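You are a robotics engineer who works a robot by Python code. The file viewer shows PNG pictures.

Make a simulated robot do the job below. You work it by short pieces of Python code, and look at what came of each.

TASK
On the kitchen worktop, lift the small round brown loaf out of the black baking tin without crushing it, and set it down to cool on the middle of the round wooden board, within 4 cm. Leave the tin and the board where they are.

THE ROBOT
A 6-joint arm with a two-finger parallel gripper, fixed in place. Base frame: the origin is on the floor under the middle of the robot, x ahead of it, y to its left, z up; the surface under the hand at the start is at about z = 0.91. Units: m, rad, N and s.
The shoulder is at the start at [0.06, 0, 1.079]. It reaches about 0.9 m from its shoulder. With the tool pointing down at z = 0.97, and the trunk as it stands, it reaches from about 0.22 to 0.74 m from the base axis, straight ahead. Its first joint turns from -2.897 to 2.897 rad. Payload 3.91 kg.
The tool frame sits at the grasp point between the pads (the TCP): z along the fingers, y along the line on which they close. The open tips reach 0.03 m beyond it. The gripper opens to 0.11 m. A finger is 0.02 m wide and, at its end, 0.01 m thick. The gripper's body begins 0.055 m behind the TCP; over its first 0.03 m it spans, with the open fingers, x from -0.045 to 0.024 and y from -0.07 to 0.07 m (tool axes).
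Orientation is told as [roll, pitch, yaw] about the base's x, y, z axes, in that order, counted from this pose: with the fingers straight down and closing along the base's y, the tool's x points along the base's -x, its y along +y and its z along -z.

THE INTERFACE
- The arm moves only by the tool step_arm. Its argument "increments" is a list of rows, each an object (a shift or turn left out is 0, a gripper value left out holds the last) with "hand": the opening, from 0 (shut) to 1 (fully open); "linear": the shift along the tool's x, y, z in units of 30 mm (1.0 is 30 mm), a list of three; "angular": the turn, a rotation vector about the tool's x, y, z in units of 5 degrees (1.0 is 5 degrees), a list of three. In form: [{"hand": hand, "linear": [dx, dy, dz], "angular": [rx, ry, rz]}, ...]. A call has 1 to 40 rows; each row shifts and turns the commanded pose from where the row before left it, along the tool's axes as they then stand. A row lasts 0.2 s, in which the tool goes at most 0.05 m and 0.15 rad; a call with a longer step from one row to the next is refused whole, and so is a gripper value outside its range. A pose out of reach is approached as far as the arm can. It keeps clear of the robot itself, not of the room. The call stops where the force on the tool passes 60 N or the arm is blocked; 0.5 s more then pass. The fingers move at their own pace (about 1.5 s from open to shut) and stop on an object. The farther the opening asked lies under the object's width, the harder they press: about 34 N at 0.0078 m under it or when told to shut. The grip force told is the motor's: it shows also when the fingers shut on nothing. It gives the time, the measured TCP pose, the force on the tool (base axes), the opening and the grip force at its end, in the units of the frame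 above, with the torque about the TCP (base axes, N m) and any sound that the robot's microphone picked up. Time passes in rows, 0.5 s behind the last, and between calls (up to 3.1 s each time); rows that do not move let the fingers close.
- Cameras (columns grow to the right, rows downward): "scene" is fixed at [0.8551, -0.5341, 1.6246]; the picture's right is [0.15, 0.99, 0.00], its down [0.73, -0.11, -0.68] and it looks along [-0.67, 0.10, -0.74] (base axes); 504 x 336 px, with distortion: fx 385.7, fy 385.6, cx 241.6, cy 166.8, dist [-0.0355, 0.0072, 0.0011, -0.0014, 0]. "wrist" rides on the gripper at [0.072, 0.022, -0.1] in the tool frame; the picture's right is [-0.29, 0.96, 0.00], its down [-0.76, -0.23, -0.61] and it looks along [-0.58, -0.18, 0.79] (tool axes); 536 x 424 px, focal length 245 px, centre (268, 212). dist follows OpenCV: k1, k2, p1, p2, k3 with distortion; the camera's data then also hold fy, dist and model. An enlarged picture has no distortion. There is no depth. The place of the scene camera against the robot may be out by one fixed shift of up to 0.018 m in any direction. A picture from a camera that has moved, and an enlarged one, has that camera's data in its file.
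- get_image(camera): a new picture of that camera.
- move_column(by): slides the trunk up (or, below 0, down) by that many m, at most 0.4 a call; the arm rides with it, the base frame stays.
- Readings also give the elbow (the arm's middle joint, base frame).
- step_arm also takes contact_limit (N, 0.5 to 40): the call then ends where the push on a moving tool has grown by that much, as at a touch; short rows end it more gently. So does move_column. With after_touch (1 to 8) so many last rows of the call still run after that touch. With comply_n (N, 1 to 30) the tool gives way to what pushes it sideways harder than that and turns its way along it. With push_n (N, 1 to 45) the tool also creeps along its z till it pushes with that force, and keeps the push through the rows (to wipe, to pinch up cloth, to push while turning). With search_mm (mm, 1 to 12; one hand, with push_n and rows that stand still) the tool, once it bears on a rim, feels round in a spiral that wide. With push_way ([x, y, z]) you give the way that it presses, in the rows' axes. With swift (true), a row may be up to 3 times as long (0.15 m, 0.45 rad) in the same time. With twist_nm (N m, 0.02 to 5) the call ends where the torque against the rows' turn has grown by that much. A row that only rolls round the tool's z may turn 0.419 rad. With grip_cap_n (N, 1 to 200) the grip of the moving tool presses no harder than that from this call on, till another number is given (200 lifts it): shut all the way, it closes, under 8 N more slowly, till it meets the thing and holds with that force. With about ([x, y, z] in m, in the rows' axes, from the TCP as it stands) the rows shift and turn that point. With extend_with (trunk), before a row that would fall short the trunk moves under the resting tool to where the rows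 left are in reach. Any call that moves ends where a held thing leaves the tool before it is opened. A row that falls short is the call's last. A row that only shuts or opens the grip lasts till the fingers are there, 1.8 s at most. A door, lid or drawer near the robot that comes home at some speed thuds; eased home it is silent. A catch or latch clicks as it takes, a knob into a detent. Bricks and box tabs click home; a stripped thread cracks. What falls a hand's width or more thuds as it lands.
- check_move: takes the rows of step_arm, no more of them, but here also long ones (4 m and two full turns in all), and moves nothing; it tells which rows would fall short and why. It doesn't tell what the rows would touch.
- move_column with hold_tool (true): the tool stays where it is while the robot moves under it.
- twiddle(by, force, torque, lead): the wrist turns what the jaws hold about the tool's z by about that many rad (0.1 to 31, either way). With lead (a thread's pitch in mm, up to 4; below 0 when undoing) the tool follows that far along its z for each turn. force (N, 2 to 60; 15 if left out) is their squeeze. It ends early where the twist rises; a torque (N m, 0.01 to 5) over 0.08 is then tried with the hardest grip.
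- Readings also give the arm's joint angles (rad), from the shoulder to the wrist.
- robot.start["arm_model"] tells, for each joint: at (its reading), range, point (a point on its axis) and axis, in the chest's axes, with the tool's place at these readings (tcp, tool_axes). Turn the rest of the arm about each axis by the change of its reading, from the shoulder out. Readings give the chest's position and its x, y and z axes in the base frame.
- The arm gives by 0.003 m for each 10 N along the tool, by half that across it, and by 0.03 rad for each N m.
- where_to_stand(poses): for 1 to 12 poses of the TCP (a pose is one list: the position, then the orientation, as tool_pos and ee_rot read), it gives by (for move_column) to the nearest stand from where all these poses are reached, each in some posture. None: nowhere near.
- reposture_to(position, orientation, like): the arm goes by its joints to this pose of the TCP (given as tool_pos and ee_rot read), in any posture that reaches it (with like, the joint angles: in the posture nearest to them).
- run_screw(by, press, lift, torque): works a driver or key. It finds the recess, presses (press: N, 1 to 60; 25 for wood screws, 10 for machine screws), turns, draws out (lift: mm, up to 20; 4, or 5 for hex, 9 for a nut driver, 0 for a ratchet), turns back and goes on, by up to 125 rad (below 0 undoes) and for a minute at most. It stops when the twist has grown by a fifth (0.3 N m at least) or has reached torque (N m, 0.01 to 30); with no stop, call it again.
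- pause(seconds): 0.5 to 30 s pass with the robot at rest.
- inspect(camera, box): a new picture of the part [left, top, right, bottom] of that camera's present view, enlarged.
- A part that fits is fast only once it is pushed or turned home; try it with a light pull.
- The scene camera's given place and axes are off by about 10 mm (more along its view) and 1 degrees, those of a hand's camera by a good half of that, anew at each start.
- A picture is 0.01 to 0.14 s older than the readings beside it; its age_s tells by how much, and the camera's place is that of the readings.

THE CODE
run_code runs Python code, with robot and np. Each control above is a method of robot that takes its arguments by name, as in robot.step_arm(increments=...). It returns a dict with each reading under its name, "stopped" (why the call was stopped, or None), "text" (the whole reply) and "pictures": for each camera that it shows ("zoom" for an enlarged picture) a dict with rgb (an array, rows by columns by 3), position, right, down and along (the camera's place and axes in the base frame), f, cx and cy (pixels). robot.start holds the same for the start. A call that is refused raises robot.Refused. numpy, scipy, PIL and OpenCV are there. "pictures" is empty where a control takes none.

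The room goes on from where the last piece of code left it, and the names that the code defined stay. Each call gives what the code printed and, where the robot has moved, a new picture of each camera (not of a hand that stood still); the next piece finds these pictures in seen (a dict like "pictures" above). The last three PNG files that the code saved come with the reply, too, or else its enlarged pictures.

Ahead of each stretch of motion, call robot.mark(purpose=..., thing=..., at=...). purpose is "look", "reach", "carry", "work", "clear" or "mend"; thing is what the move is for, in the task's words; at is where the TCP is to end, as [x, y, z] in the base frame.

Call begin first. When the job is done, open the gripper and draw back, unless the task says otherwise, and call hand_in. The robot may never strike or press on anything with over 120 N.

Request:
begin()

```text
The code runs in /workdir/runs/start0.
clock: 0.0
tool_pos: [0.2594, -0.3002, 1.1934]
ee_rot: [-0.001, -0.001, 0.0]
contact_force: [0.5, 0.2, 0.1]
wrist_torque: [-0.01, -0.04, 0.02]
finger_gap: 0.1099
grip_force: 0.0
joint angles: [0.99, 0.155, 0.0, 1.459, 0.0, 1.527, -0.99]
elbow: [0.0742, -0.0221, 1.4464]
trunk travel left (down, up): [-0.519, 0.071]
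chest position: [-0.0002, 0.0008, 1.0789]
chest axes: [[1.0, 0.0, 0.0], [0.0, 1.0, 0.0001], [0.0, -0.0001, 1.0]]
at 0 s; pictures: scene, wrist
```

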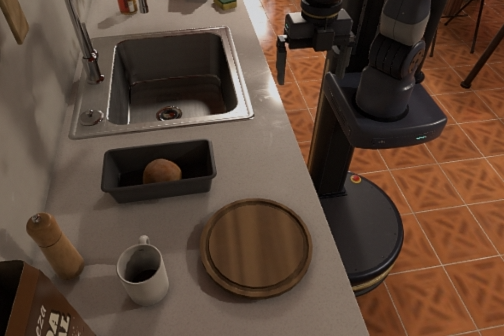

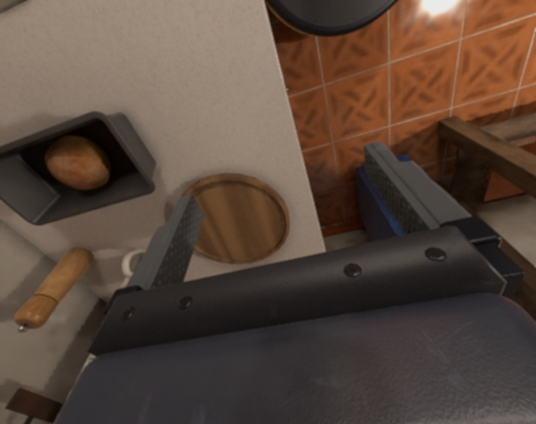

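```python
import numpy as np, cv2
from PIL import Image
S=robot.start
print(S.keys())
for k,v in S['pictures'].items():
    print(k,{a:b for a,b in v.items() if a!='rgb'})
print(S['arm_model'])
z1=robot.inspect(camera='scene',box=[90,125,230,218])
z2=robot.inspect(camera='scene',box=[180,190,340,305])
z3=robot.inspect(camera='wrist',box=[0,95,170,235])
for z in (z1,z2,z3):
    print({a:b for a,b in z['pictures']['zoom'].items() if a!='rgb'}, z['pictures']['zoom']['rgb'].shape)
```

```text
dict_keys(['stopped', 'text', 'clock', 'tool_pos', 'ee_rot', 'contact_force', 'wrist_torque', 'finger_gap', 'grip_force', 'joint angles', 'elbow', 'trunk travel left (down, up)', 'chest position', 'chest axes', 'pictures', 'arm_model'])
scene {'position': array([ 0.8551, -0.5341,  1.6246]), 'right': array([0.1549, 0.9879, 0.    ]), 'down': array([ 0.7278, -0.1141, -0.6762]), 'along': array([-0.668 ,  0.1047, -0.7367]), 'f': 385.7, 'cx': 241.6, 'cy': 166.8, 'fy': 385.6, 'dist': array([-0.0355,  0.0072,  0.0011, -0.0014,  0.    ]), 'model': 'radial', 'age_s': 0.034}
wrist {'position': array([ 0.1869, -0.2803,  1.2938]), 'right': array([2.905e-01, 9.569e-01, 7.000e-04]), 'down': array([ 0.76  , -0.2311,  0.6075]), 'along': array([ 0.5814, -0.1759, -0.7943]), 'f': 244.6, 'cx': 268.0, 'cy': 212.0, 'age_s': 0.036}
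{'at': [0.98925, 0.15603, 0.0, 1.45875, -0.00017, 1.52681, -0.98925], 'range': [[-2.86234, 2.86234], [-1.46608, 2.05949], [0.0, 0.0], [0.03491, 2.6529], [-2.86234, 2.86234], [-2.00713, 2.00713], [-3.00197, 3.00197]], 'point': [[0.06, 0.0001, -0.1655], [0.06, 0.0001, 0.0002], [0.0693, -0.0141, 0.108], [0.0747, -0.0224, 0.3644], [0.133, -0.111, 0.3297], [0.2584, -0.3018, 0.3197], [0.2584, -0.3018, 0.2497]], 'axis': [[0.0, -0.0001, -1.0], [0.8356, 0.5494, 0.0], [0.0, 0.0, 0.0], [0.8356, 0.5494, 0.0], [0.5489, -0.8348, -0.0439], [0.8356, 0.5494, -0.0001], [0.0, -0.0001, -1.0]], 'slides': [False, False, False, False, False, False, False], 'tcp': [0.2584, -0.3018, 0.1147], 'tool_axes': [[-1.0, 0.0, 0.0], [0.0, 1.0, -0.0001], [0.0, -0.0001, -1.0]]}
{'position': array([ 0.8551, -0.5341,  1.6246]), 'right': array([0.1549, 0.9879, 0.    ]), 'down': array([ 0.7278, -0.1141, -0.6762]), 'along': array([-0.668 ,  0.1047, -0.7367]), 'f': 1369.6, 'cx': 542.7, 'cy': 149.2, 'age_s': 0.034} (332, 504, 3)
{'position': array([ 0.8551, -0.5341,  1.6246]), 'right': array([0.1549, 0.9879, 0.    ]), 'down': array([ 0.7278, -0.1141, -0.6762]), 'along': array([-0.668 ,  0.1047, -0.7367]), 'f': 1104.3, 'cx': 198.3, 'cy': -66.5, 'age_s': 0.034} (332, 504, 3)
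{'position': array([ 0.1869, -0.2803,  1.2938]), 'right': array([2.905e-01, 9.569e-01, 7.000e-04]), 'down': array([ 0.76  , -0.2311,  0.6075]), 'along': array([ 0.5814, -0.1759, -0.7943]), 'f': 740.8, 'cx': 811.7, 'cy': 354.3, 'age_s': 0.036} (424, 536, 3)
at 0 s; pictures: 002_zoom.png, 003_zoom.png, 004_zoom.png
```

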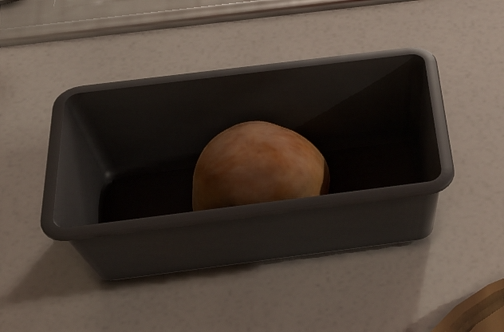

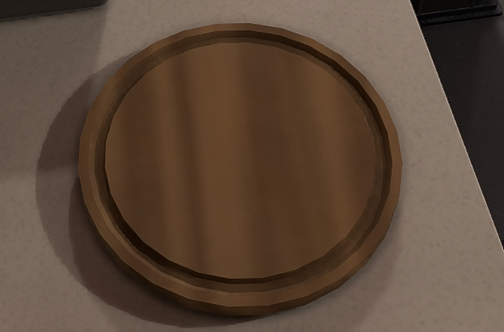

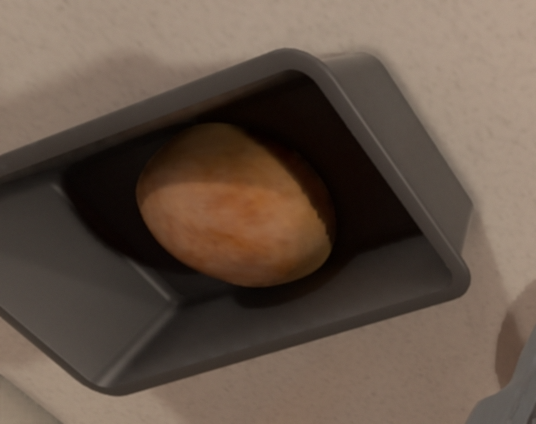

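```python
def ray(p,u,v):
    if 'dist' in p:
        K=np.array([[p['f'],0,p['cx']],[0,p.get('fy',p['f']),p['cy']],[0,0,1]])
        x,y=cv2.undistortPoints(np.array([[[u,v]]],float),K,p['dist'])[0,0]
    else: x,y=(u-p['cx'])/p['f'],(v-p['cy'])/p['f']
    d=p['along']+x*p['right']+y*p['down']; return np.array(p['position']),d/np.linalg.norm(d)
def onz(p,u,v,z):
    o,d=ray(p,u,v); return o+d*(z-o[2])/d[2]
def tri(*rs):
    A=np.zeros((3,3));b=np.zeros(3)
    for o,d in rs:
        M=np.eye(3)-np.outer(d,d);A+=M;b+=M@o
    x=np.linalg.solve(A,b)
    return x,[float(np.linalg.norm(np.cross(x-o,d))) for o,d in rs]
def proj(p,X):
    d=np.array(X)-p['position'];z=d@p['along']
    return np.array([p['cx']+p['f']*(d@p['right'])/z,p['cy']+p['f']*(d@p['down'])/z])
np.set_printoptions(precision=4,suppress=True)
A=z1['pictures']['zoom'];B=z2['pictures']['zoom'];C=z3['pictures']['zoom']
for a,c in [((432,52),(293,50)),((451,185),(468,290)),((45,236),(103,393)),((260,178),(236,205)),((430,236),(472,205))]:
    print(tri(ray(A,*a),ray(C,*c)))
W=S['pictures']['wrist'];Sc=S['pictures']['scene']
print('board',tri(ray(B,242,160),ray(W,234,218)))
for z in (0.91,0.93):
    print([onz(B,*q,z) for q in [(79,165),(402,165),(240,23),(240,306)]])
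z4=robot.inspect(camera='wrist',box=[150,155,310,280])
for nm,p in (('a',A),('c',C)):
    im=(255*(p['rgb']/255.)**0.5).astype(np.uint8)
    Image.fromarray(im).resize((im.shape[1]*2,im.shape[0]*2),Image.BICUBIC).save(nm+'.png')
D=z4['pictures']['zoom']
Image.fromarray(D['rgb']).resize((1072,848),Image.BICUBIC).save('d.png')
```

```text
(array([ 0.2016, -0.4987,  1.0022]), [0.008082582794477622, 0.008082582794477728])
(array([ 0.3162, -0.4976,  1.0001]), [0.008860088972946436, 0.008860088972946255])
(array([ 0.3194, -0.7354,  0.9928]), [0.013248723718421403, 0.013248723718421621])
(array([ 0.2571, -0.6157,  0.9561]), [0.011705375853788719, 0.011705375853788587])
(array([ 0.2996, -0.5125,  0.9339]), [0.008980548139327346, 0.008980548139327504])
board (array([ 0.4488, -0.4334,  0.9268]), [0.0052131435633022425, 0.0052131435633025166])
[array([ 0.4222, -0.5552,  0.91  ]), array([ 0.4591, -0.3201,  0.91  ]), array([ 0.3105, -0.4142,  0.91  ]), array([ 0.5465, -0.4574,  0.91  ])]
[array([ 0.4343, -0.5546,  0.93  ]), array([ 0.4701, -0.3261,  0.93  ]), array([ 0.3258, -0.4176,  0.93  ]), array([ 0.5551, -0.4596,  0.93  ])]
at 0 s; pictures: a.png, c.png, d.png
```

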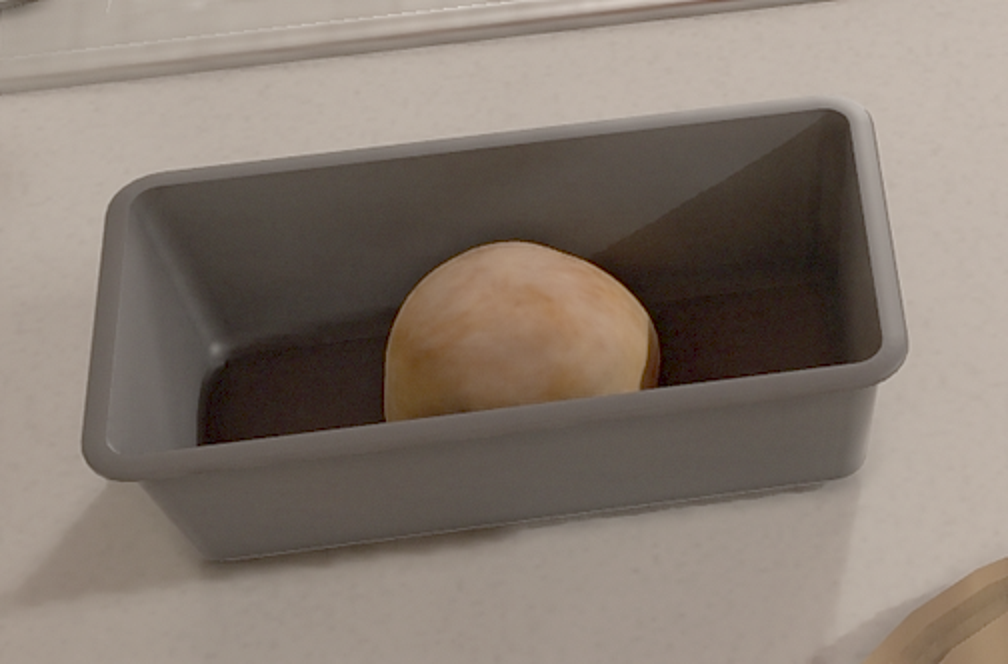

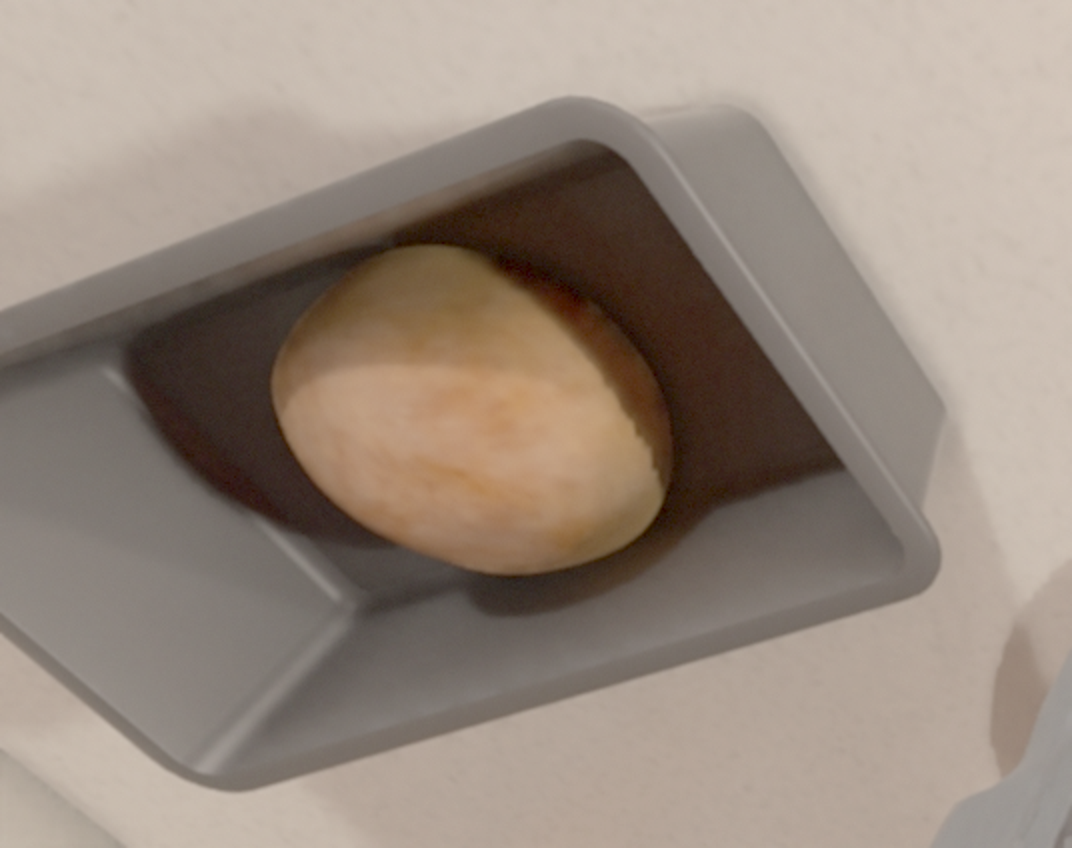

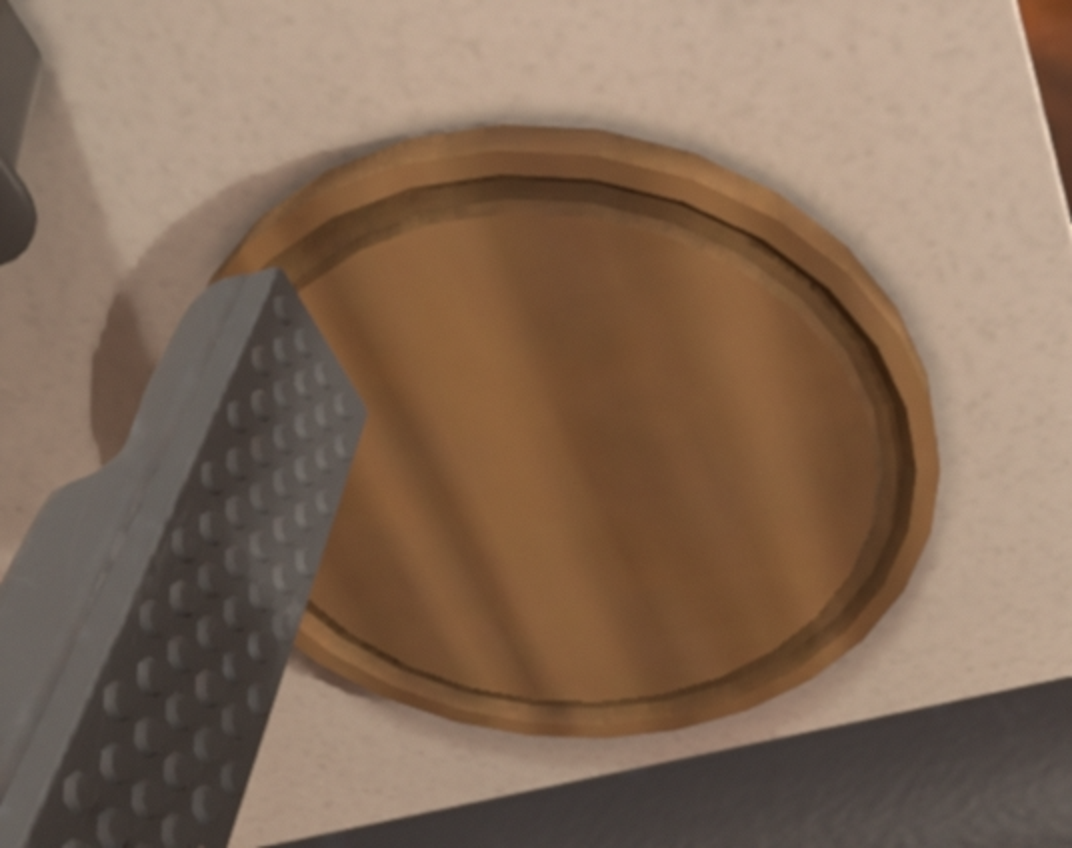

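```python
from scipy.spatial.transform import Rotation as Rot
R0=np.diag([-1.,1,-1])
def Rof(e): return Rot.from_euler('xyz',e).as_matrix()@R0
z5=robot.inspect(camera='scene',box=[255,15,375,95]);E=z5['pictures']['zoom']
im=(255*(E['rgb']/255.)**0.5).astype(np.uint8); im=cv2.resize(im,None,fx=2,fy=2,interpolation=cv2.INTER_CUBIC)
tp=np.array(S['tool_pos'])
for sy in (-1,1):
    for dx in (-.01,.01):
        for dy in (.055,.065):
            q=proj(E,tp+[dx,sy*dy,-.03])*2; print(q); cv2.circle(im,tuple(int(a) for a in q),2,(0,255,0),-1)
Image.fromarray(im).save('e.png')
im=cv2.resize(W['rgb'],None,fx=2,fy=2,interpolation=cv2.INTER_CUBIC)
for sy in (-1,1):
    for dx in (-.01,.01):
        for dy in (.055,.065):
            q=proj(W,tp+[dx,sy*dy,-.03])*2; print(q); cv2.circle(im,tuple(int(a) for a in q),2,(0,255,0),-1)
Image.fromarray(im).save('w.png')
print(robot.where_to_stand(poses=[[.26,-.615,1.09,0,0,0],[.26,-.615,.95,0,0,0],[.45,-.435,.97,0,0,0],[.45,-.435,1.12,0,0,0]])['text'])
```

```text
[241.392  634.2599]
[201.2935 638.1035]
[260.3805 684.097 ]
[219.593  688.0789]
[675.3218 592.6654]
[714.131  588.9453]
[701.6385 641.0186]
[741.0917 637.1669]
[364.6981 377.9569]
[336.4133 385.7809]
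[394.0463 426.3504]
[367.4271 433.1166]
[724.9353 278.3097]
[762.9218 267.802 ]
[729.3745 341.1152]
[764.3395 332.2277]
by: None
at 0 s; pictures: scene, wrist, e.png, w.png
```

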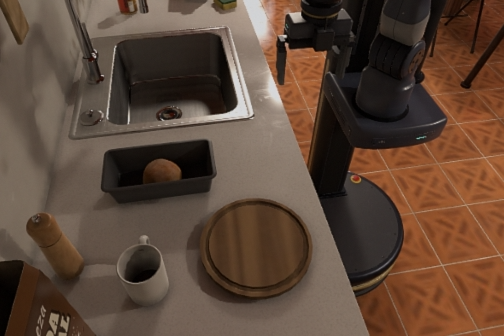

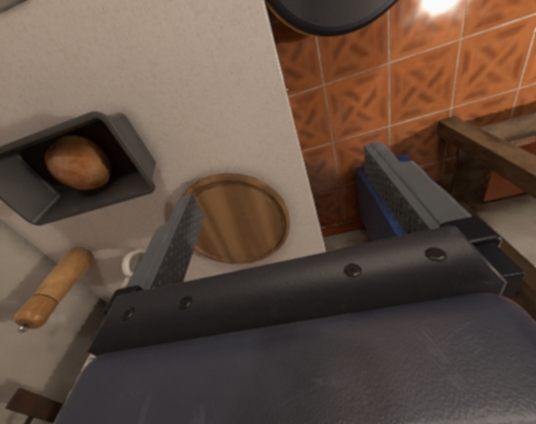

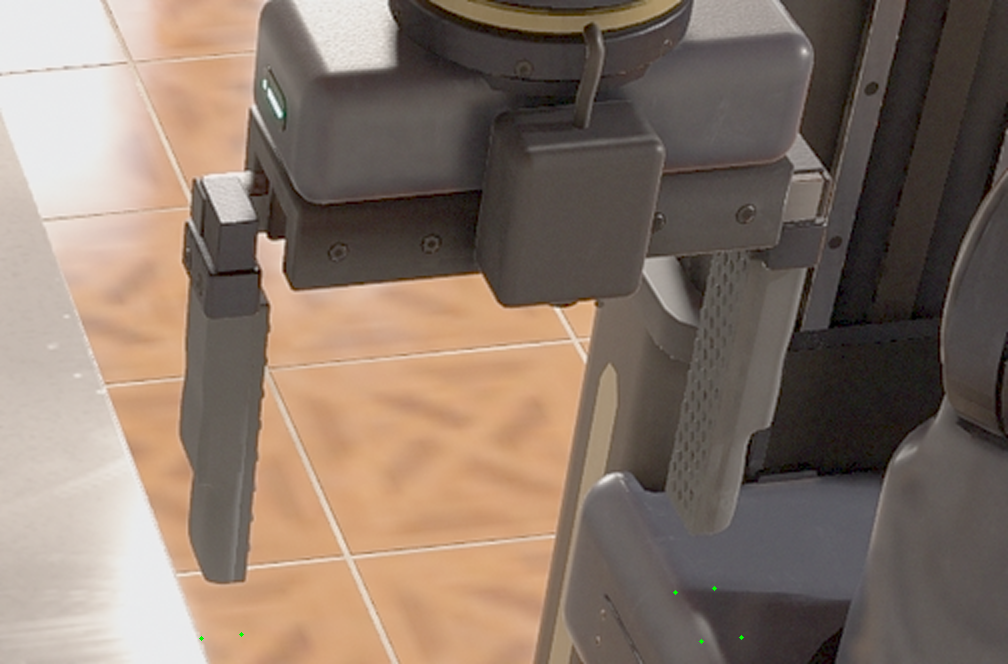

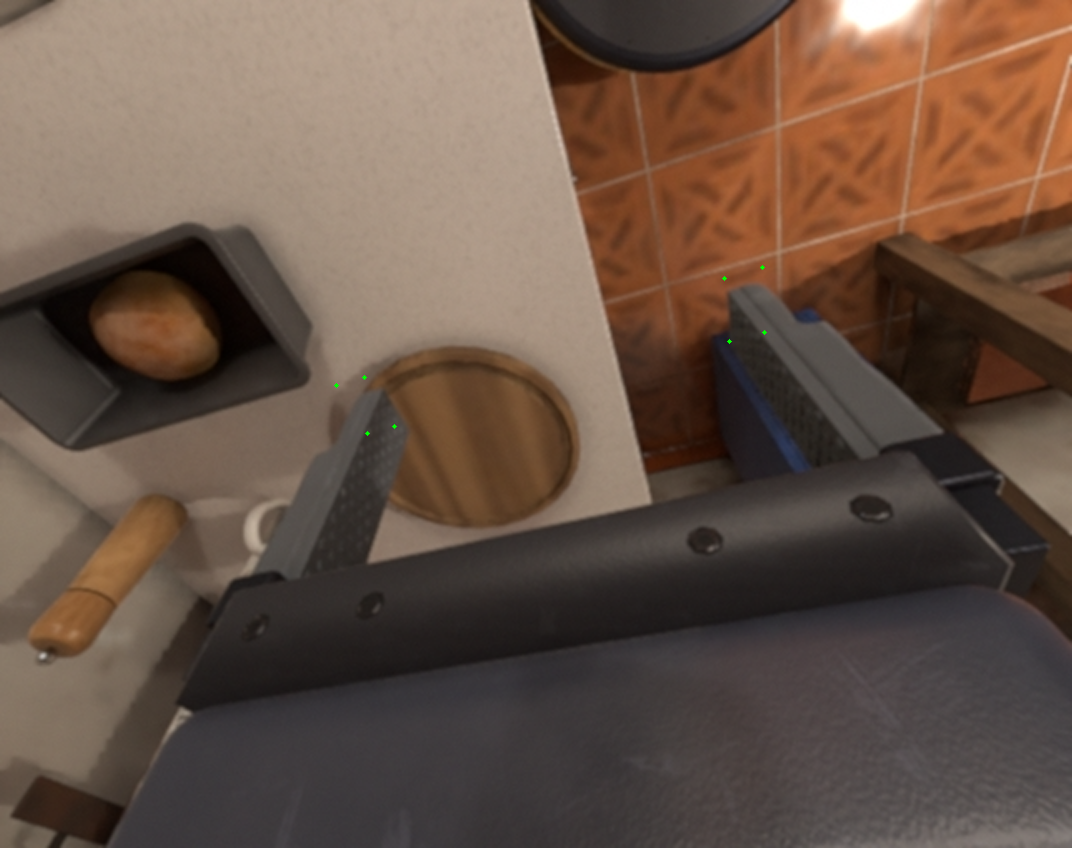

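```python
for p in [[.26,-.615,1.12,0,0,0],[.26,-.615,1.09,0,0,0],[.26,-.615,1.05,0,0,0],[.26,-.615,.95,0,0,0],[.45,-.435,.97,0,0,0],[.45,-.435,1.12,0,0,0],[.26,-.3,1.19,0,0,0]]:
    print(p,robot.where_to_stand(poses=[p])['text'])
def rows_for(p0,Ra,wps,hand=None):
    rows=[];p=np.array(p0,float);R=Ra.copy()
    for q,Rq in wps:
        r={'linear':(R.T@(np.array(q)-p)/.03).tolist(),'angular':(Rot.from_matrix(R.T@Rq).as_rotvec()/np.radians(5)).tolist()}
        if hand is not None: r['hand']=hand
        rows.append(r);p=np.array(q,float);R=Rq
    return rows
print(robot.check_move(increments=rows_for(tp,Rof(S['ee_rot']),[([.265,-.5,1.14],R0),([.265,-.615,1.09],R0),([.265,-.615,.95],R0),([.265,-.615,1.08],R0),([.45,-.435,1.05],R0),([.45,-.435,.97],R0)]))['text'])
```

```text
[0.26, -0.615, 1.12, 0, 0, 0] by: None
[0.26, -0.615, 1.09, 0, 0, 0] by: None
[0.26, -0.615, 1.05, 0, 0, 0] by: None
[0.26, -0.615, 0.95, 0, 0, 0] by: 0.0
[0.45, -0.435, 0.97, 0, 0, 0] by: 0.0
[0.45, -0.435, 1.12, 0, 0, 0] by: 0.0
[0.26, -0.3, 1.19, 0, 0, 0] by: 0.0
every row is in reach
at 0 s; pictures: scene, wrist
```

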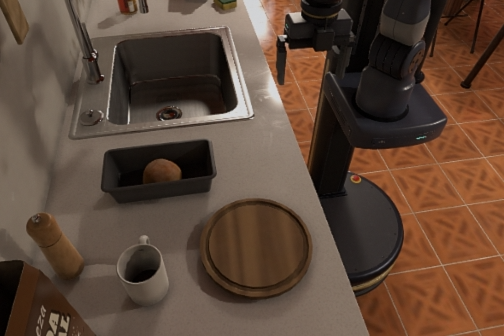

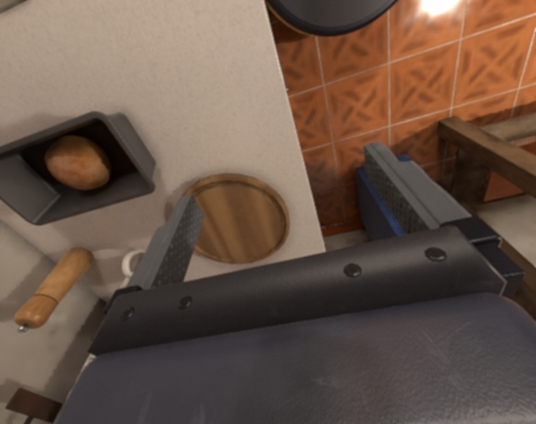

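```python
from scipy.optimize import least_squares
def corr(p,c):
    M=np.stack([p['right'],p['down'],p['along']],1)
    M2=M@Rot.from_rotvec(c[3:6]).as_matrix()
    q=dict(p);q['position']=p['position']+M@c[:3];q['right'],q['down'],q['along']=M2.T
    return q
# known points
known=[('s',E,tp+[.01,-.055,-.03],(245/2,580/2),3),('s',E,tp+[.01,.055,-.03],(690/2,533/2),3),
('w',W,tp+[-.01,-.055,-.03],(383/2,390/2),1.5),('w',W,tp+[.01,-.055,-.03],(408/2,432/2),1.5),
('w',W,tp+[-.01,.055,-.03],(728/2,293/2),1.5),('w',W,tp+[.01,.055,-.03],(731/2,345/2),1.5)]
pts=[[('s',A,(429,53),2),('w',C,(295,54),2)],[('s',A,(448,183),2),('w',C,(465,289),2)],[('s',A,(48,233),2),('w',C,(105,389),2)],[('s',A,(260,182),5),('w',C,(236,205),4)],[('s',B,(242,160),6),('w',D,(282,226),6)]]
def res(x):
    c={'s':x[:6],'w':x[6:12]};r=list(x[:3]/.012)+list(x[3:6]/.012)+list(x[6:9]/.004)+list(x[9:12]/.007)
    for k,p,X,uv,s in known: r+=list((proj(corr(p,c[k]),X)-uv)/s)
    for i,ob in enumerate(pts):
        for k,p,uv,s in ob: r+=list((proj(corr(p,c[k]),x[12+3*i:15+3*i])-uv)/s)
    r+=[(x[14]-x[17])/.001,(x[14]-x[20])/.001]
    return np.array(r)
x0=np.r_[np.zeros(12),np.concatenate([tri(*[ray(p,*uv) for k,p,uv,s in ob])[0] for ob in pts])]
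o=least_squares(res,x0);print(o.x.reshape(-1,3),o.cost)
```

```text
[[ 0.0083  0.0233  0.0023]
 [-0.0005 -0.0083  0.0062]
 [-0.0019 -0.0032 -0.0058]
 [-0.0074 -0.0067  0.0049]
 [ 0.2024 -0.5095  0.9802]
 [ 0.322  -0.5081  0.9808]
 [ 0.3216 -0.744   0.9795]
 [ 0.2603 -0.6275  0.9357]
 [ 0.466  -0.4416  0.9158]] 13.431626482054172
at 0 s; pictures: none, as the robot has not moved
```

```python
from scipy.special import comb
cur=np.array(S['tool_pos']);curR=Rof(S['ee_rot'])
def bez(P,n):
    P=np.array(P,float);k=len(P)-1;t=np.linspace(0,1,400)
    c=sum(comb(k,i)*((1-t)**(k-i)*t**i)[:,None]*P[i] for i in range(k+1))
    return along(c,n)
def along(c,n):
    s=np.r_[0,np.cumsum(np.linalg.norm(np.diff(c,axis=0),axis=1))]
    u=np.arange(1,n+1)/n;u=(1-np.cos(np.pi*u))/2*s[-1]
    return np.stack([np.interp(u,s,c[:,j]) for j in range(3)],1)
def go(path,R=R0,hand=None,**kw):
    global cur,curR
    n=len(path);dv=Rot.from_matrix(curR.T@R).as_rotvec()
    w=[(q,curR@Rot.from_rotvec(dv*(i+1)/n).as_matrix()) for i,q in enumerate(path)]
    r=robot.step_arm(increments=rows_for(cur,curR,w,hand),**kw)
    if r['stopped']: cur=np.array(r['tool_pos']);curR=Rof(r['ee_rot'])
    else: cur=np.array(path[-1]);curR=R
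    print(r['text']);return r
T=[.262,-.622,1.07]
robot.mark(purpose='reach',thing='small round brown loaf',at=T)
r1=go(bez([cur,[.261,-.57,1.15],T],13),hand=1.0)
```

```text
clock: 3.7
tool_pos: [0.2625, -0.624, 1.0692]
ee_rot: [0.001, -0.001, 0.0]
contact_force: [-1.0, 1.1, 0.1]
wrist_torque: [0.01, 0.03, 0.04]
finger_gap: 0.1099
grip_force: 0.1
joint angles: [1.257, 1.133, 0.0, 0.305, 0.0, 1.703, -1.257]
elbow: [0.1595, -0.302, 1.2619]
joints allow a turn about the tool's z of: [4.189, -1.745]
trunk travel left (down, up): [-0.519, 0.071]
chest position: [0.0008, -0.0015, 1.0796]
chest axes: [[1.0, 0.0, -0.0002], [0.0, 1.0, 0.0011], [0.0002, -0.0011, 1.0]]
at 4 s; pictures: scene, wrist
```

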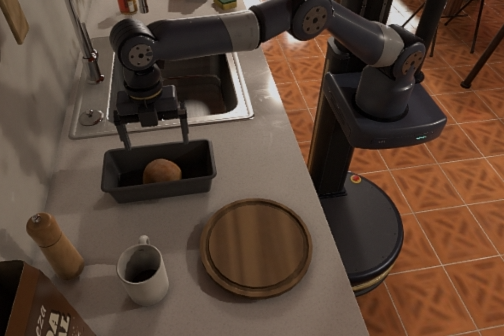

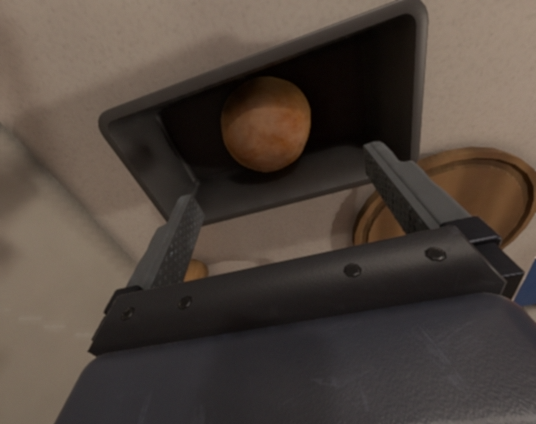

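```python
W2=seen['wrist'];tp2=np.array(r1['tool_pos'])
F=robot.inspect(camera='scene',box=[80,100,230,205])['pictures']['zoom']
G=robot.inspect(camera='wrist',box=[190,60,340,185])['pictures']['zoom']
def sv(p,nm,g=.55):
    im=(255*(p['rgb']/255.)**g).astype(np.uint8); im=cv2.resize(im,None,fx=2,fy=2,interpolation=cv2.INTER_CUBIC);Image.fromarray(im).save(nm);return im
sv(F,'f.png');sv(G,'g.png');sv(W2,'w2.png');
```

```text
at 4 s; pictures: f.png, g.png, w2.png
```

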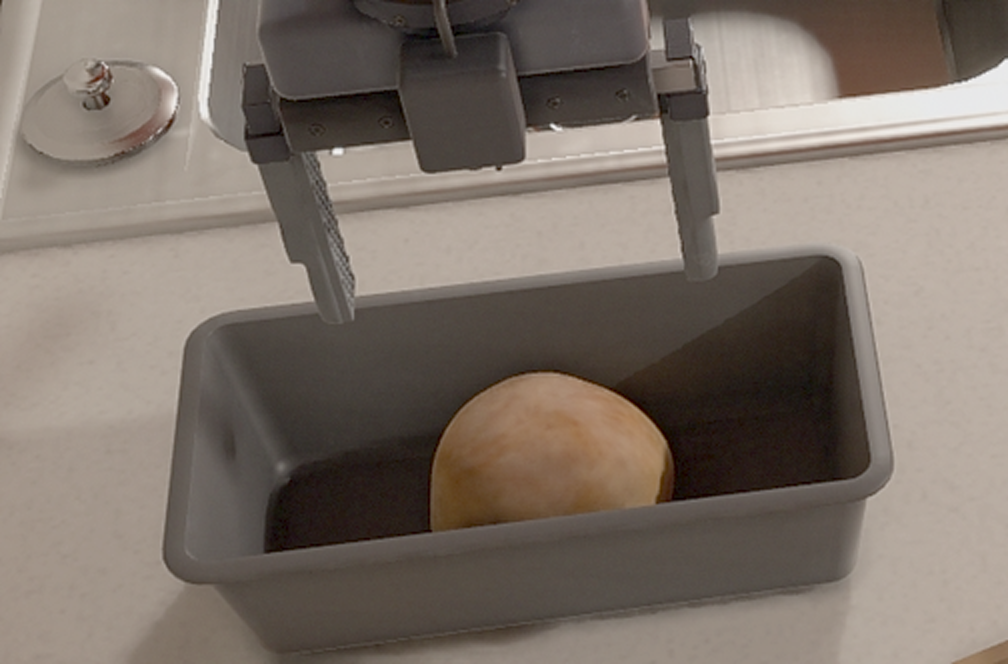

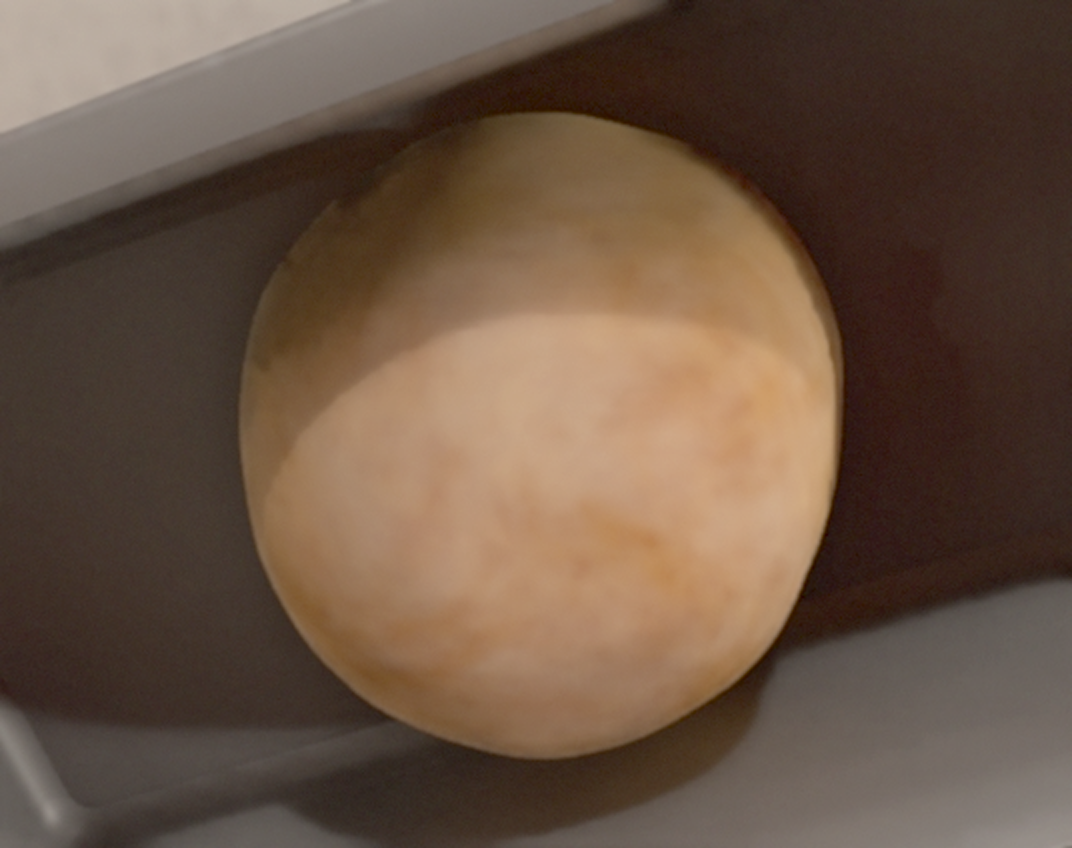

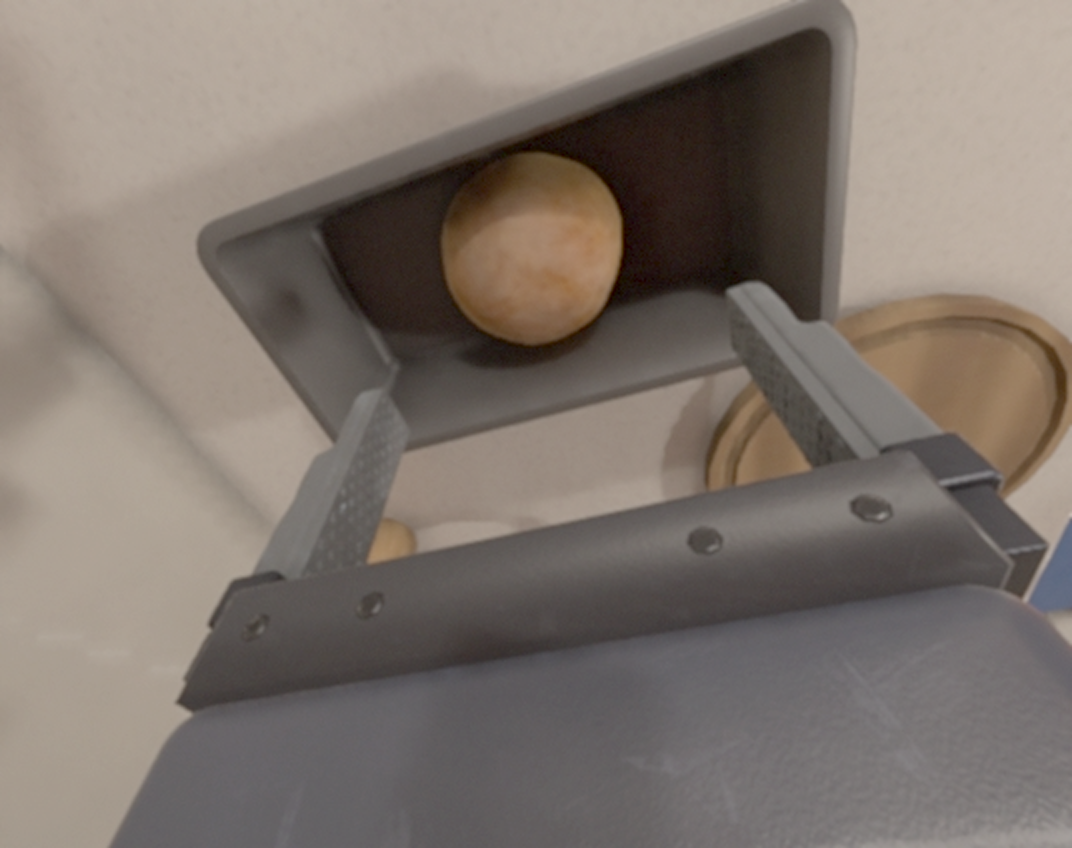

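```python
known2=[('s',E,tp+[.01,-.055,-.03],(245/2,580/2),3),('s',E,tp+[.01,.055,-.03],(690/2,533/2),3),
('s',F,tp2+[.01,-.055,-.03],(354/2,320/2),2),('s',F,tp2+[.01,.055,-.03],(688/2,281/2),2)]+known[2:]
pts=[[('s',A,(429,53),2),('w',C,(295,54),2),('w',W2,(839/2,12/2),2)],[('s',A,(448,183),2),('w',C,(465,289),2)],[('s',A,(48,233),2),('w',C,(105,389),2)],
[('s',A,(63,93),2),('w',W2,(208/2,237/2),1.5)],
[('s',A,(108,176),2),('w',C,(54,185),3),('w',W2,(316/2,232/2),2)],
[('w',C,(175,302),3),('w',W2,(394/2,368/2),2)]]
def res(x):
    c={'s':x[:6],'w':x[6:12]};r=list(x[:3]/.012)+list(x[3:6]/.012)+list(x[6:9]/.004)+list(x[9:12]/.007)
    for k,p,X,uv,s in known2: r+=list((proj(corr(p,c[k]),X+[0,0,x[-1]])-uv)/s)
    for i,ob in enumerate(pts):
        for k,p,uv,s in ob: r+=list((proj(corr(p,c[k]),x[12+3*i:15+3*i])-uv)/s)
    r+=[(x[14]-x[17])/.001,(x[14]-x[20])/.001,(x[14]-x[23])/.001,x[-1]/.003]
    return np.array(r)
x0=np.r_[np.zeros(12),np.concatenate([tri(*[ray(p,*uv) for k,p,uv,s in ob])[0] for ob in pts]),0]
o=least_squares(res,x0);print(o.x[:-1].reshape(-1,3),o.x[-1],o.cost)
cs,cw=o.x[:6],o.x[6:12]
sil=[(corr(G,cw),np.array([(540,111),(660,135),(760,195),(825,290),(843,390),(828,510),(785,630),(700,708),(550,759),(420,728),(320,660),(255,540),(239,420),(265,290),(340,203),(440,135)])/2),
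(corr(C,cw),np.array([(430,244),(520,262),(610,320),(665,400),(672,460),(650,530),(590,562),(510,575),(420,552),(330,497),(280,425),(272,380),(300,315),(360,262)])/2),
(corr(A,cs),np.array([(385,400),(388,340),(420,285),(470,250),(515,240),(580,258),(635,297),(660,355)])/2)]
def eres(x):
    r=[];Rz=Rot.from_euler('z',x[6]).as_matrix()
    for p,uvs in sil:
        for uv in uvs:
            oo,d=ray(p,*uv);oo=Rz.T@(oo-x[:3])/x[3:6];d=Rz.T@d/x[3:6];d/=np.linalg.norm(d)
            r.append((np.linalg.norm(np.cross(oo,d))-1)*.04)
    return np.array(r)
e=least_squares(eres,[.26,-.62,.94,.04,.041,.03,0]);print('loaf',e.x,np.std(e.fun))
# board: inner flat disc's edge
bs=[(corr(B,cs),np.array([(105,160),(128,92),(180,52),(240,42),(300,55),(355,95),(382,160),(365,220),(310,265),(240,279),(175,265),(122,220)])),
(corr(D,cw),np.array([(540,215),(700,243),(820,330),(878,450),(850,570),(740,668),(590,700),(450,680),(330,615),(390,240)])/2)]
def bres(x): return np.array([np.linalg.norm(onz(p,*uv,x[2])[:2]-x[:2])-x[3] for p,uvs in bs for uv in uvs])
b=least_squares(bres,[.46,-.44,.92,.1]);print('board',b.x,np.std(b.fun))
print('tin foot',tri(ray(corr(A,cs),428,237),ray(corr(C,cw),472,205)))
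for z in (.90,.91,.92):
    print(z,'edge',onz(corr(Sc,cs),300,154,z),onz(corr(Sc,cs),368,335,z),onz(corr(W,cw),265,0,z),onz(corr(W,cw),325,250,z))
```

```text
[[-0.001   0.024  -0.0022]
 [-0.0019  0.0009  0.008 ]
 [-0.0024 -0.0029 -0.0063]
 [-0.0036 -0.0062  0.0036]
 [ 0.2019 -0.5116  0.9775]
 [ 0.3221 -0.5099  0.9782]
 [ 0.3215 -0.747   0.977 ]
 [ 0.2019 -0.7456  0.9768]
 [ 0.2228 -0.7325  0.9163]
 [ 0.3053 -0.731   0.9167]] -0.0009084255904941931 23.342634857738833
loaf [ 0.2614 -0.6288  0.9322  0.0448  0.0439  0.0362 -0.3067] 0.0010919313429968056
board [ 0.4681 -0.4438  0.9257  0.0966] 0.0012210978189132933
tin foot (array([ 0.3051, -0.5245,  0.9086]), [0.00010382630107409147, 0.00010382630107418013])
0.9 edge [ 0.2135 -0.2812  0.9   ] [ 0.6735 -0.2786  0.9   ] [ 0.1571 -0.2783  0.9   ] [ 0.618  -0.2788  0.9   ]
0.91 edge [ 0.2228 -0.2848  0.91  ] [ 0.6764 -0.2823  0.91  ] [ 0.1577 -0.2783  0.91  ] [ 0.607  -0.2788  0.91  ]
0.92 edge [ 0.2321 -0.2884  0.92  ] [ 0.6792 -0.286   0.92  ] [ 0.1583 -0.2784  0.92  ] [ 0.596  -0.2789  0.92  ]
at 4 s; pictures: none, as the robot has not moved
```

```python
cur=tp2.copy()
Gp=[.2615,-.6285,.951]
robot.mark(purpose='reach',thing='small round brown loaf',at=Gp)
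r2=go([[.2623,-.625,1.060],[.262,-.627,1.040],[.2615,-.6285,1.015],[.2615,-.6285,.994],[.2615,-.6285,.982]])
r3=go(np.linspace(cur,Gp,8)[1:],contact_limit=5)
```

```text
clock: 5.1
tool_pos: [0.2592, -0.6268, 0.9834]
ee_rot: [0.001, -0.001, 0.0]
contact_force: [1.3, 0.1, 0.3]
wrist_torque: [0.02, -0.03, -0.05]
finger_gap: 0.1099
grip_force: 0.1
joint angles: [1.262, 1.178, 0.0, 0.471, 0.0, 1.492, -1.262]
elbow: [0.1631, -0.313, 1.2438]
joints allow a turn about the tool's z of: [4.189, -1.745]
trunk travel left (down, up): [-0.519, 0.071]
chest position: [0.0009, -0.0016, 1.0796]
chest axes: [[1.0, 0.0, -0.0003], [0.0, 1.0, 0.0012], [0.0003, -0.0012, 1.0]]
clock: 6.8
tool_pos: [0.2612, -0.6272, 0.9522]
ee_rot: [0.001, -0.001, 0.0]
contact_force: [0.5, 0.2, -0.2]
wrist_torque: [-0.01, -0.02, 0.01]
finger_gap: 0.1099
grip_force: 0.1
joint angles: [1.26, 1.211, 0.0, 0.503, 0.0, 1.428, -1.26]
elbow: [0.1625, -0.3113, 1.2361]
joints allow a turn about the tool's z of: [4.189, -1.745]
trunk travel left (down, up): [-0.519, 0.071]
chest position: [0.0009, -0.0016, 1.0796]
chest axes: [[1.0, 0.0, -0.0002], [0.0, 1.0, 0.0012], [0.0002, -0.0012, 1.0]]
at 7 s; pictures: scene, wrist
```

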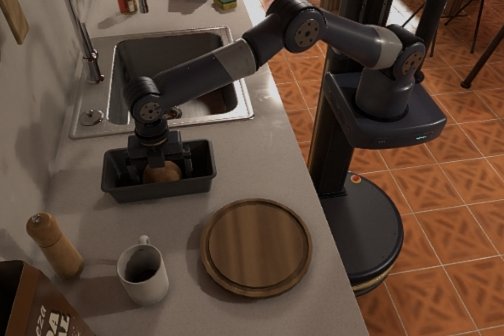

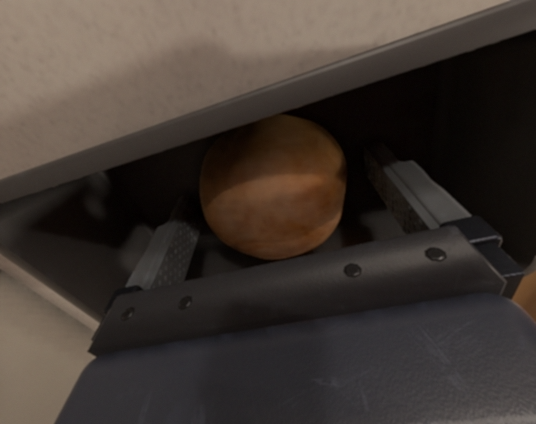

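```python
W3=seen['wrist'];tp3=np.array(r3['tool_pos'])
H=robot.inspect(camera='wrist',box=[130,70,430,300])['pictures']['zoom']
im=sv(H,'h.png',.45)
Hc=corr(H,cw)
for z,col in ((-.03,(0,255,0)),(-.015,(255,255,0)),(0,(255,0,0))):
    a=proj(Hc,tp3+[0,-.055,z])*2;b_=proj(Hc,tp3+[0,.055,z])*2
    cv2.line(im,tuple(int(v) for v in a),tuple(int(v) for v in b_),col,1)
Image.fromarray(im).save('h.png')
I=robot.inspect(camera='scene',box=[90,120,230,215])['pictures']['zoom'];sv(I,'i.png');
```

```text
at 7 s; pictures: h.png, i.png
```

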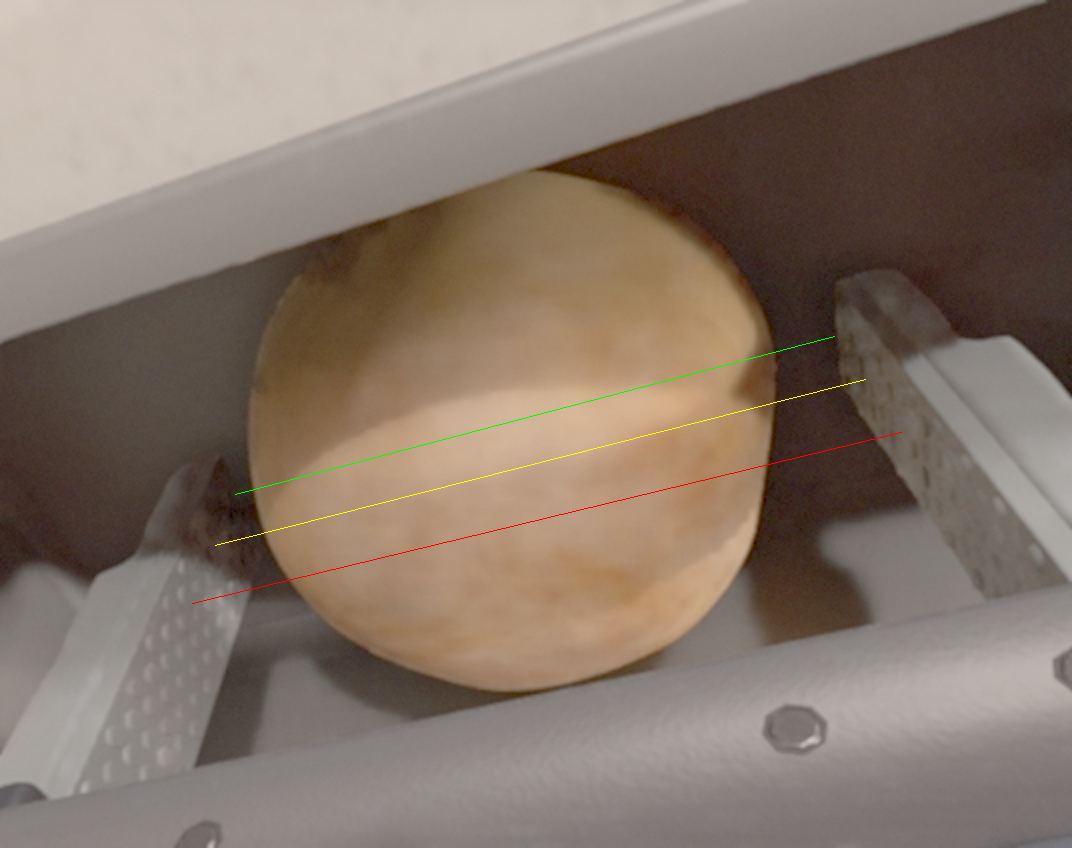

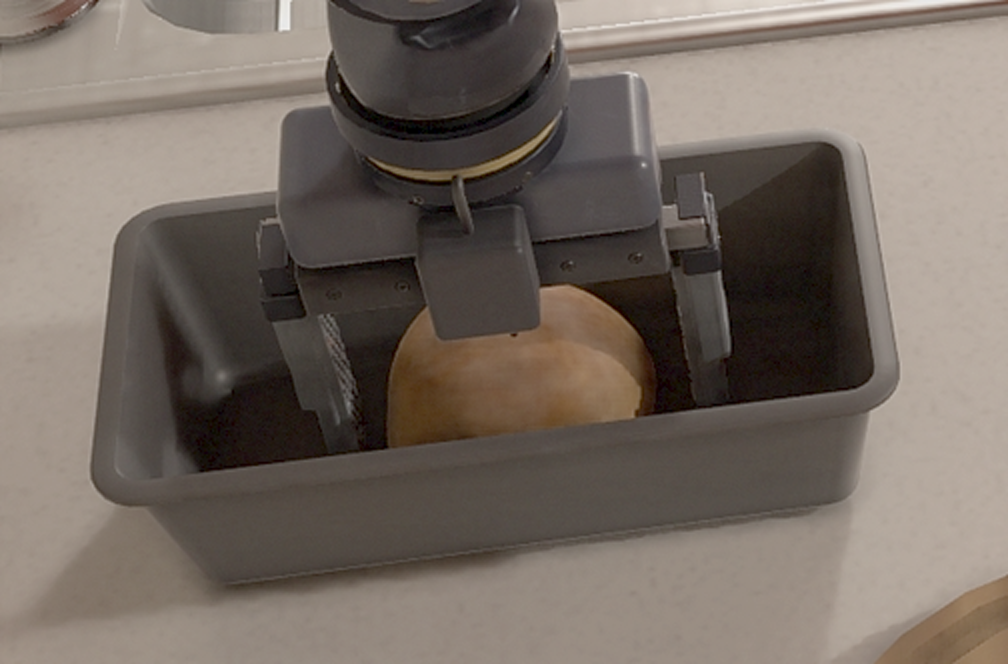

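```python
r4=robot.step_arm(increments=[{'hand':0.0},{},{}],grip_cap_n=5);print(r4['text'])
```

```text
clock: 11.3
tool_pos: [0.2607, -0.6269, 0.9525]
ee_rot: [0.005, 0.0, 0.0]
contact_force: [-1.1, 0.0, 0.1]
mean force: [0.01, 0.04, 0.03]
wrist_torque: [0.04, -0.02, -0.02]
finger_gap: 0.0564
grip_force: 3.7
joint angles: [1.262, 1.211, 0.0, 0.503, 0.002, 1.431, -1.262]
elbow: [0.16, -0.3115, 1.2361]
joints allow a turn about the tool's z of: [4.189, -1.745]
trunk travel left (down, up): [-0.519, 0.071]
chest position: [0.0008, -0.0016, 1.0796]
chest axes: [[1.0, 0.0, -0.0002], [0.0, 1.0, 0.0012], [0.0002, -0.0012, 1.0]]
at 11 s; pictures: scene, wrist
```

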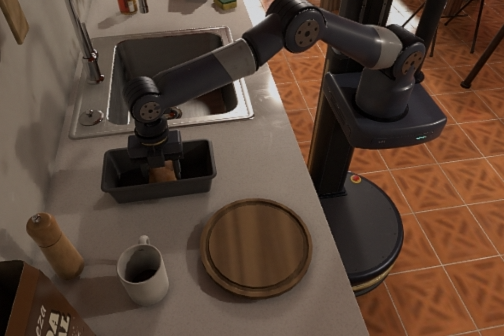

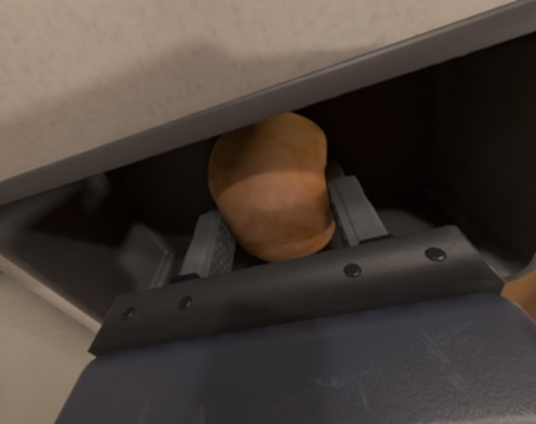

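```python
robot.mark(purpose='mend',thing='small round brown loaf',at=Gp)
r5=robot.step_arm(increments=[{'hand':0.073/0.11},{},{}]);print(r5['text'])
H2=robot.inspect(camera='wrist',box=[130,70,430,300])['pictures']['zoom'];sv(H2,'h.png',.45)
I=robot.inspect(camera='scene',box=[90,120,230,215])['pictures']['zoom'];sv(I,'i.png');
```

```text
clock: 12.4
tool_pos: [0.2608, -0.627, 0.9522]
ee_rot: [0.001, 0.001, 0.0]
contact_force: [0.5, 0.6, 0.2]
mean force: [0.03, 0.04, 0.05]
wrist_torque: [0.02, 0.01, -0.02]
finger_gap: 0.0727
grip_force: 0.0
joint angles: [1.26, 1.21, 0.0, 0.504, 0.0, 1.428, -1.26]
elbow: [0.1621, -0.3147, 1.2342]
joints allow a turn about the tool's z of: [4.189, -1.745]
trunk travel left (down, up): [-0.519, 0.071]
chest position: [0.0008, -0.0016, 1.0796]
chest axes: [[1.0, 0.0, -0.0002], [0.0, 1.0, 0.0012], [0.0002, -0.0012, 1.0]]
at 12 s; pictures: scene, wrist, h.png, i.png
```

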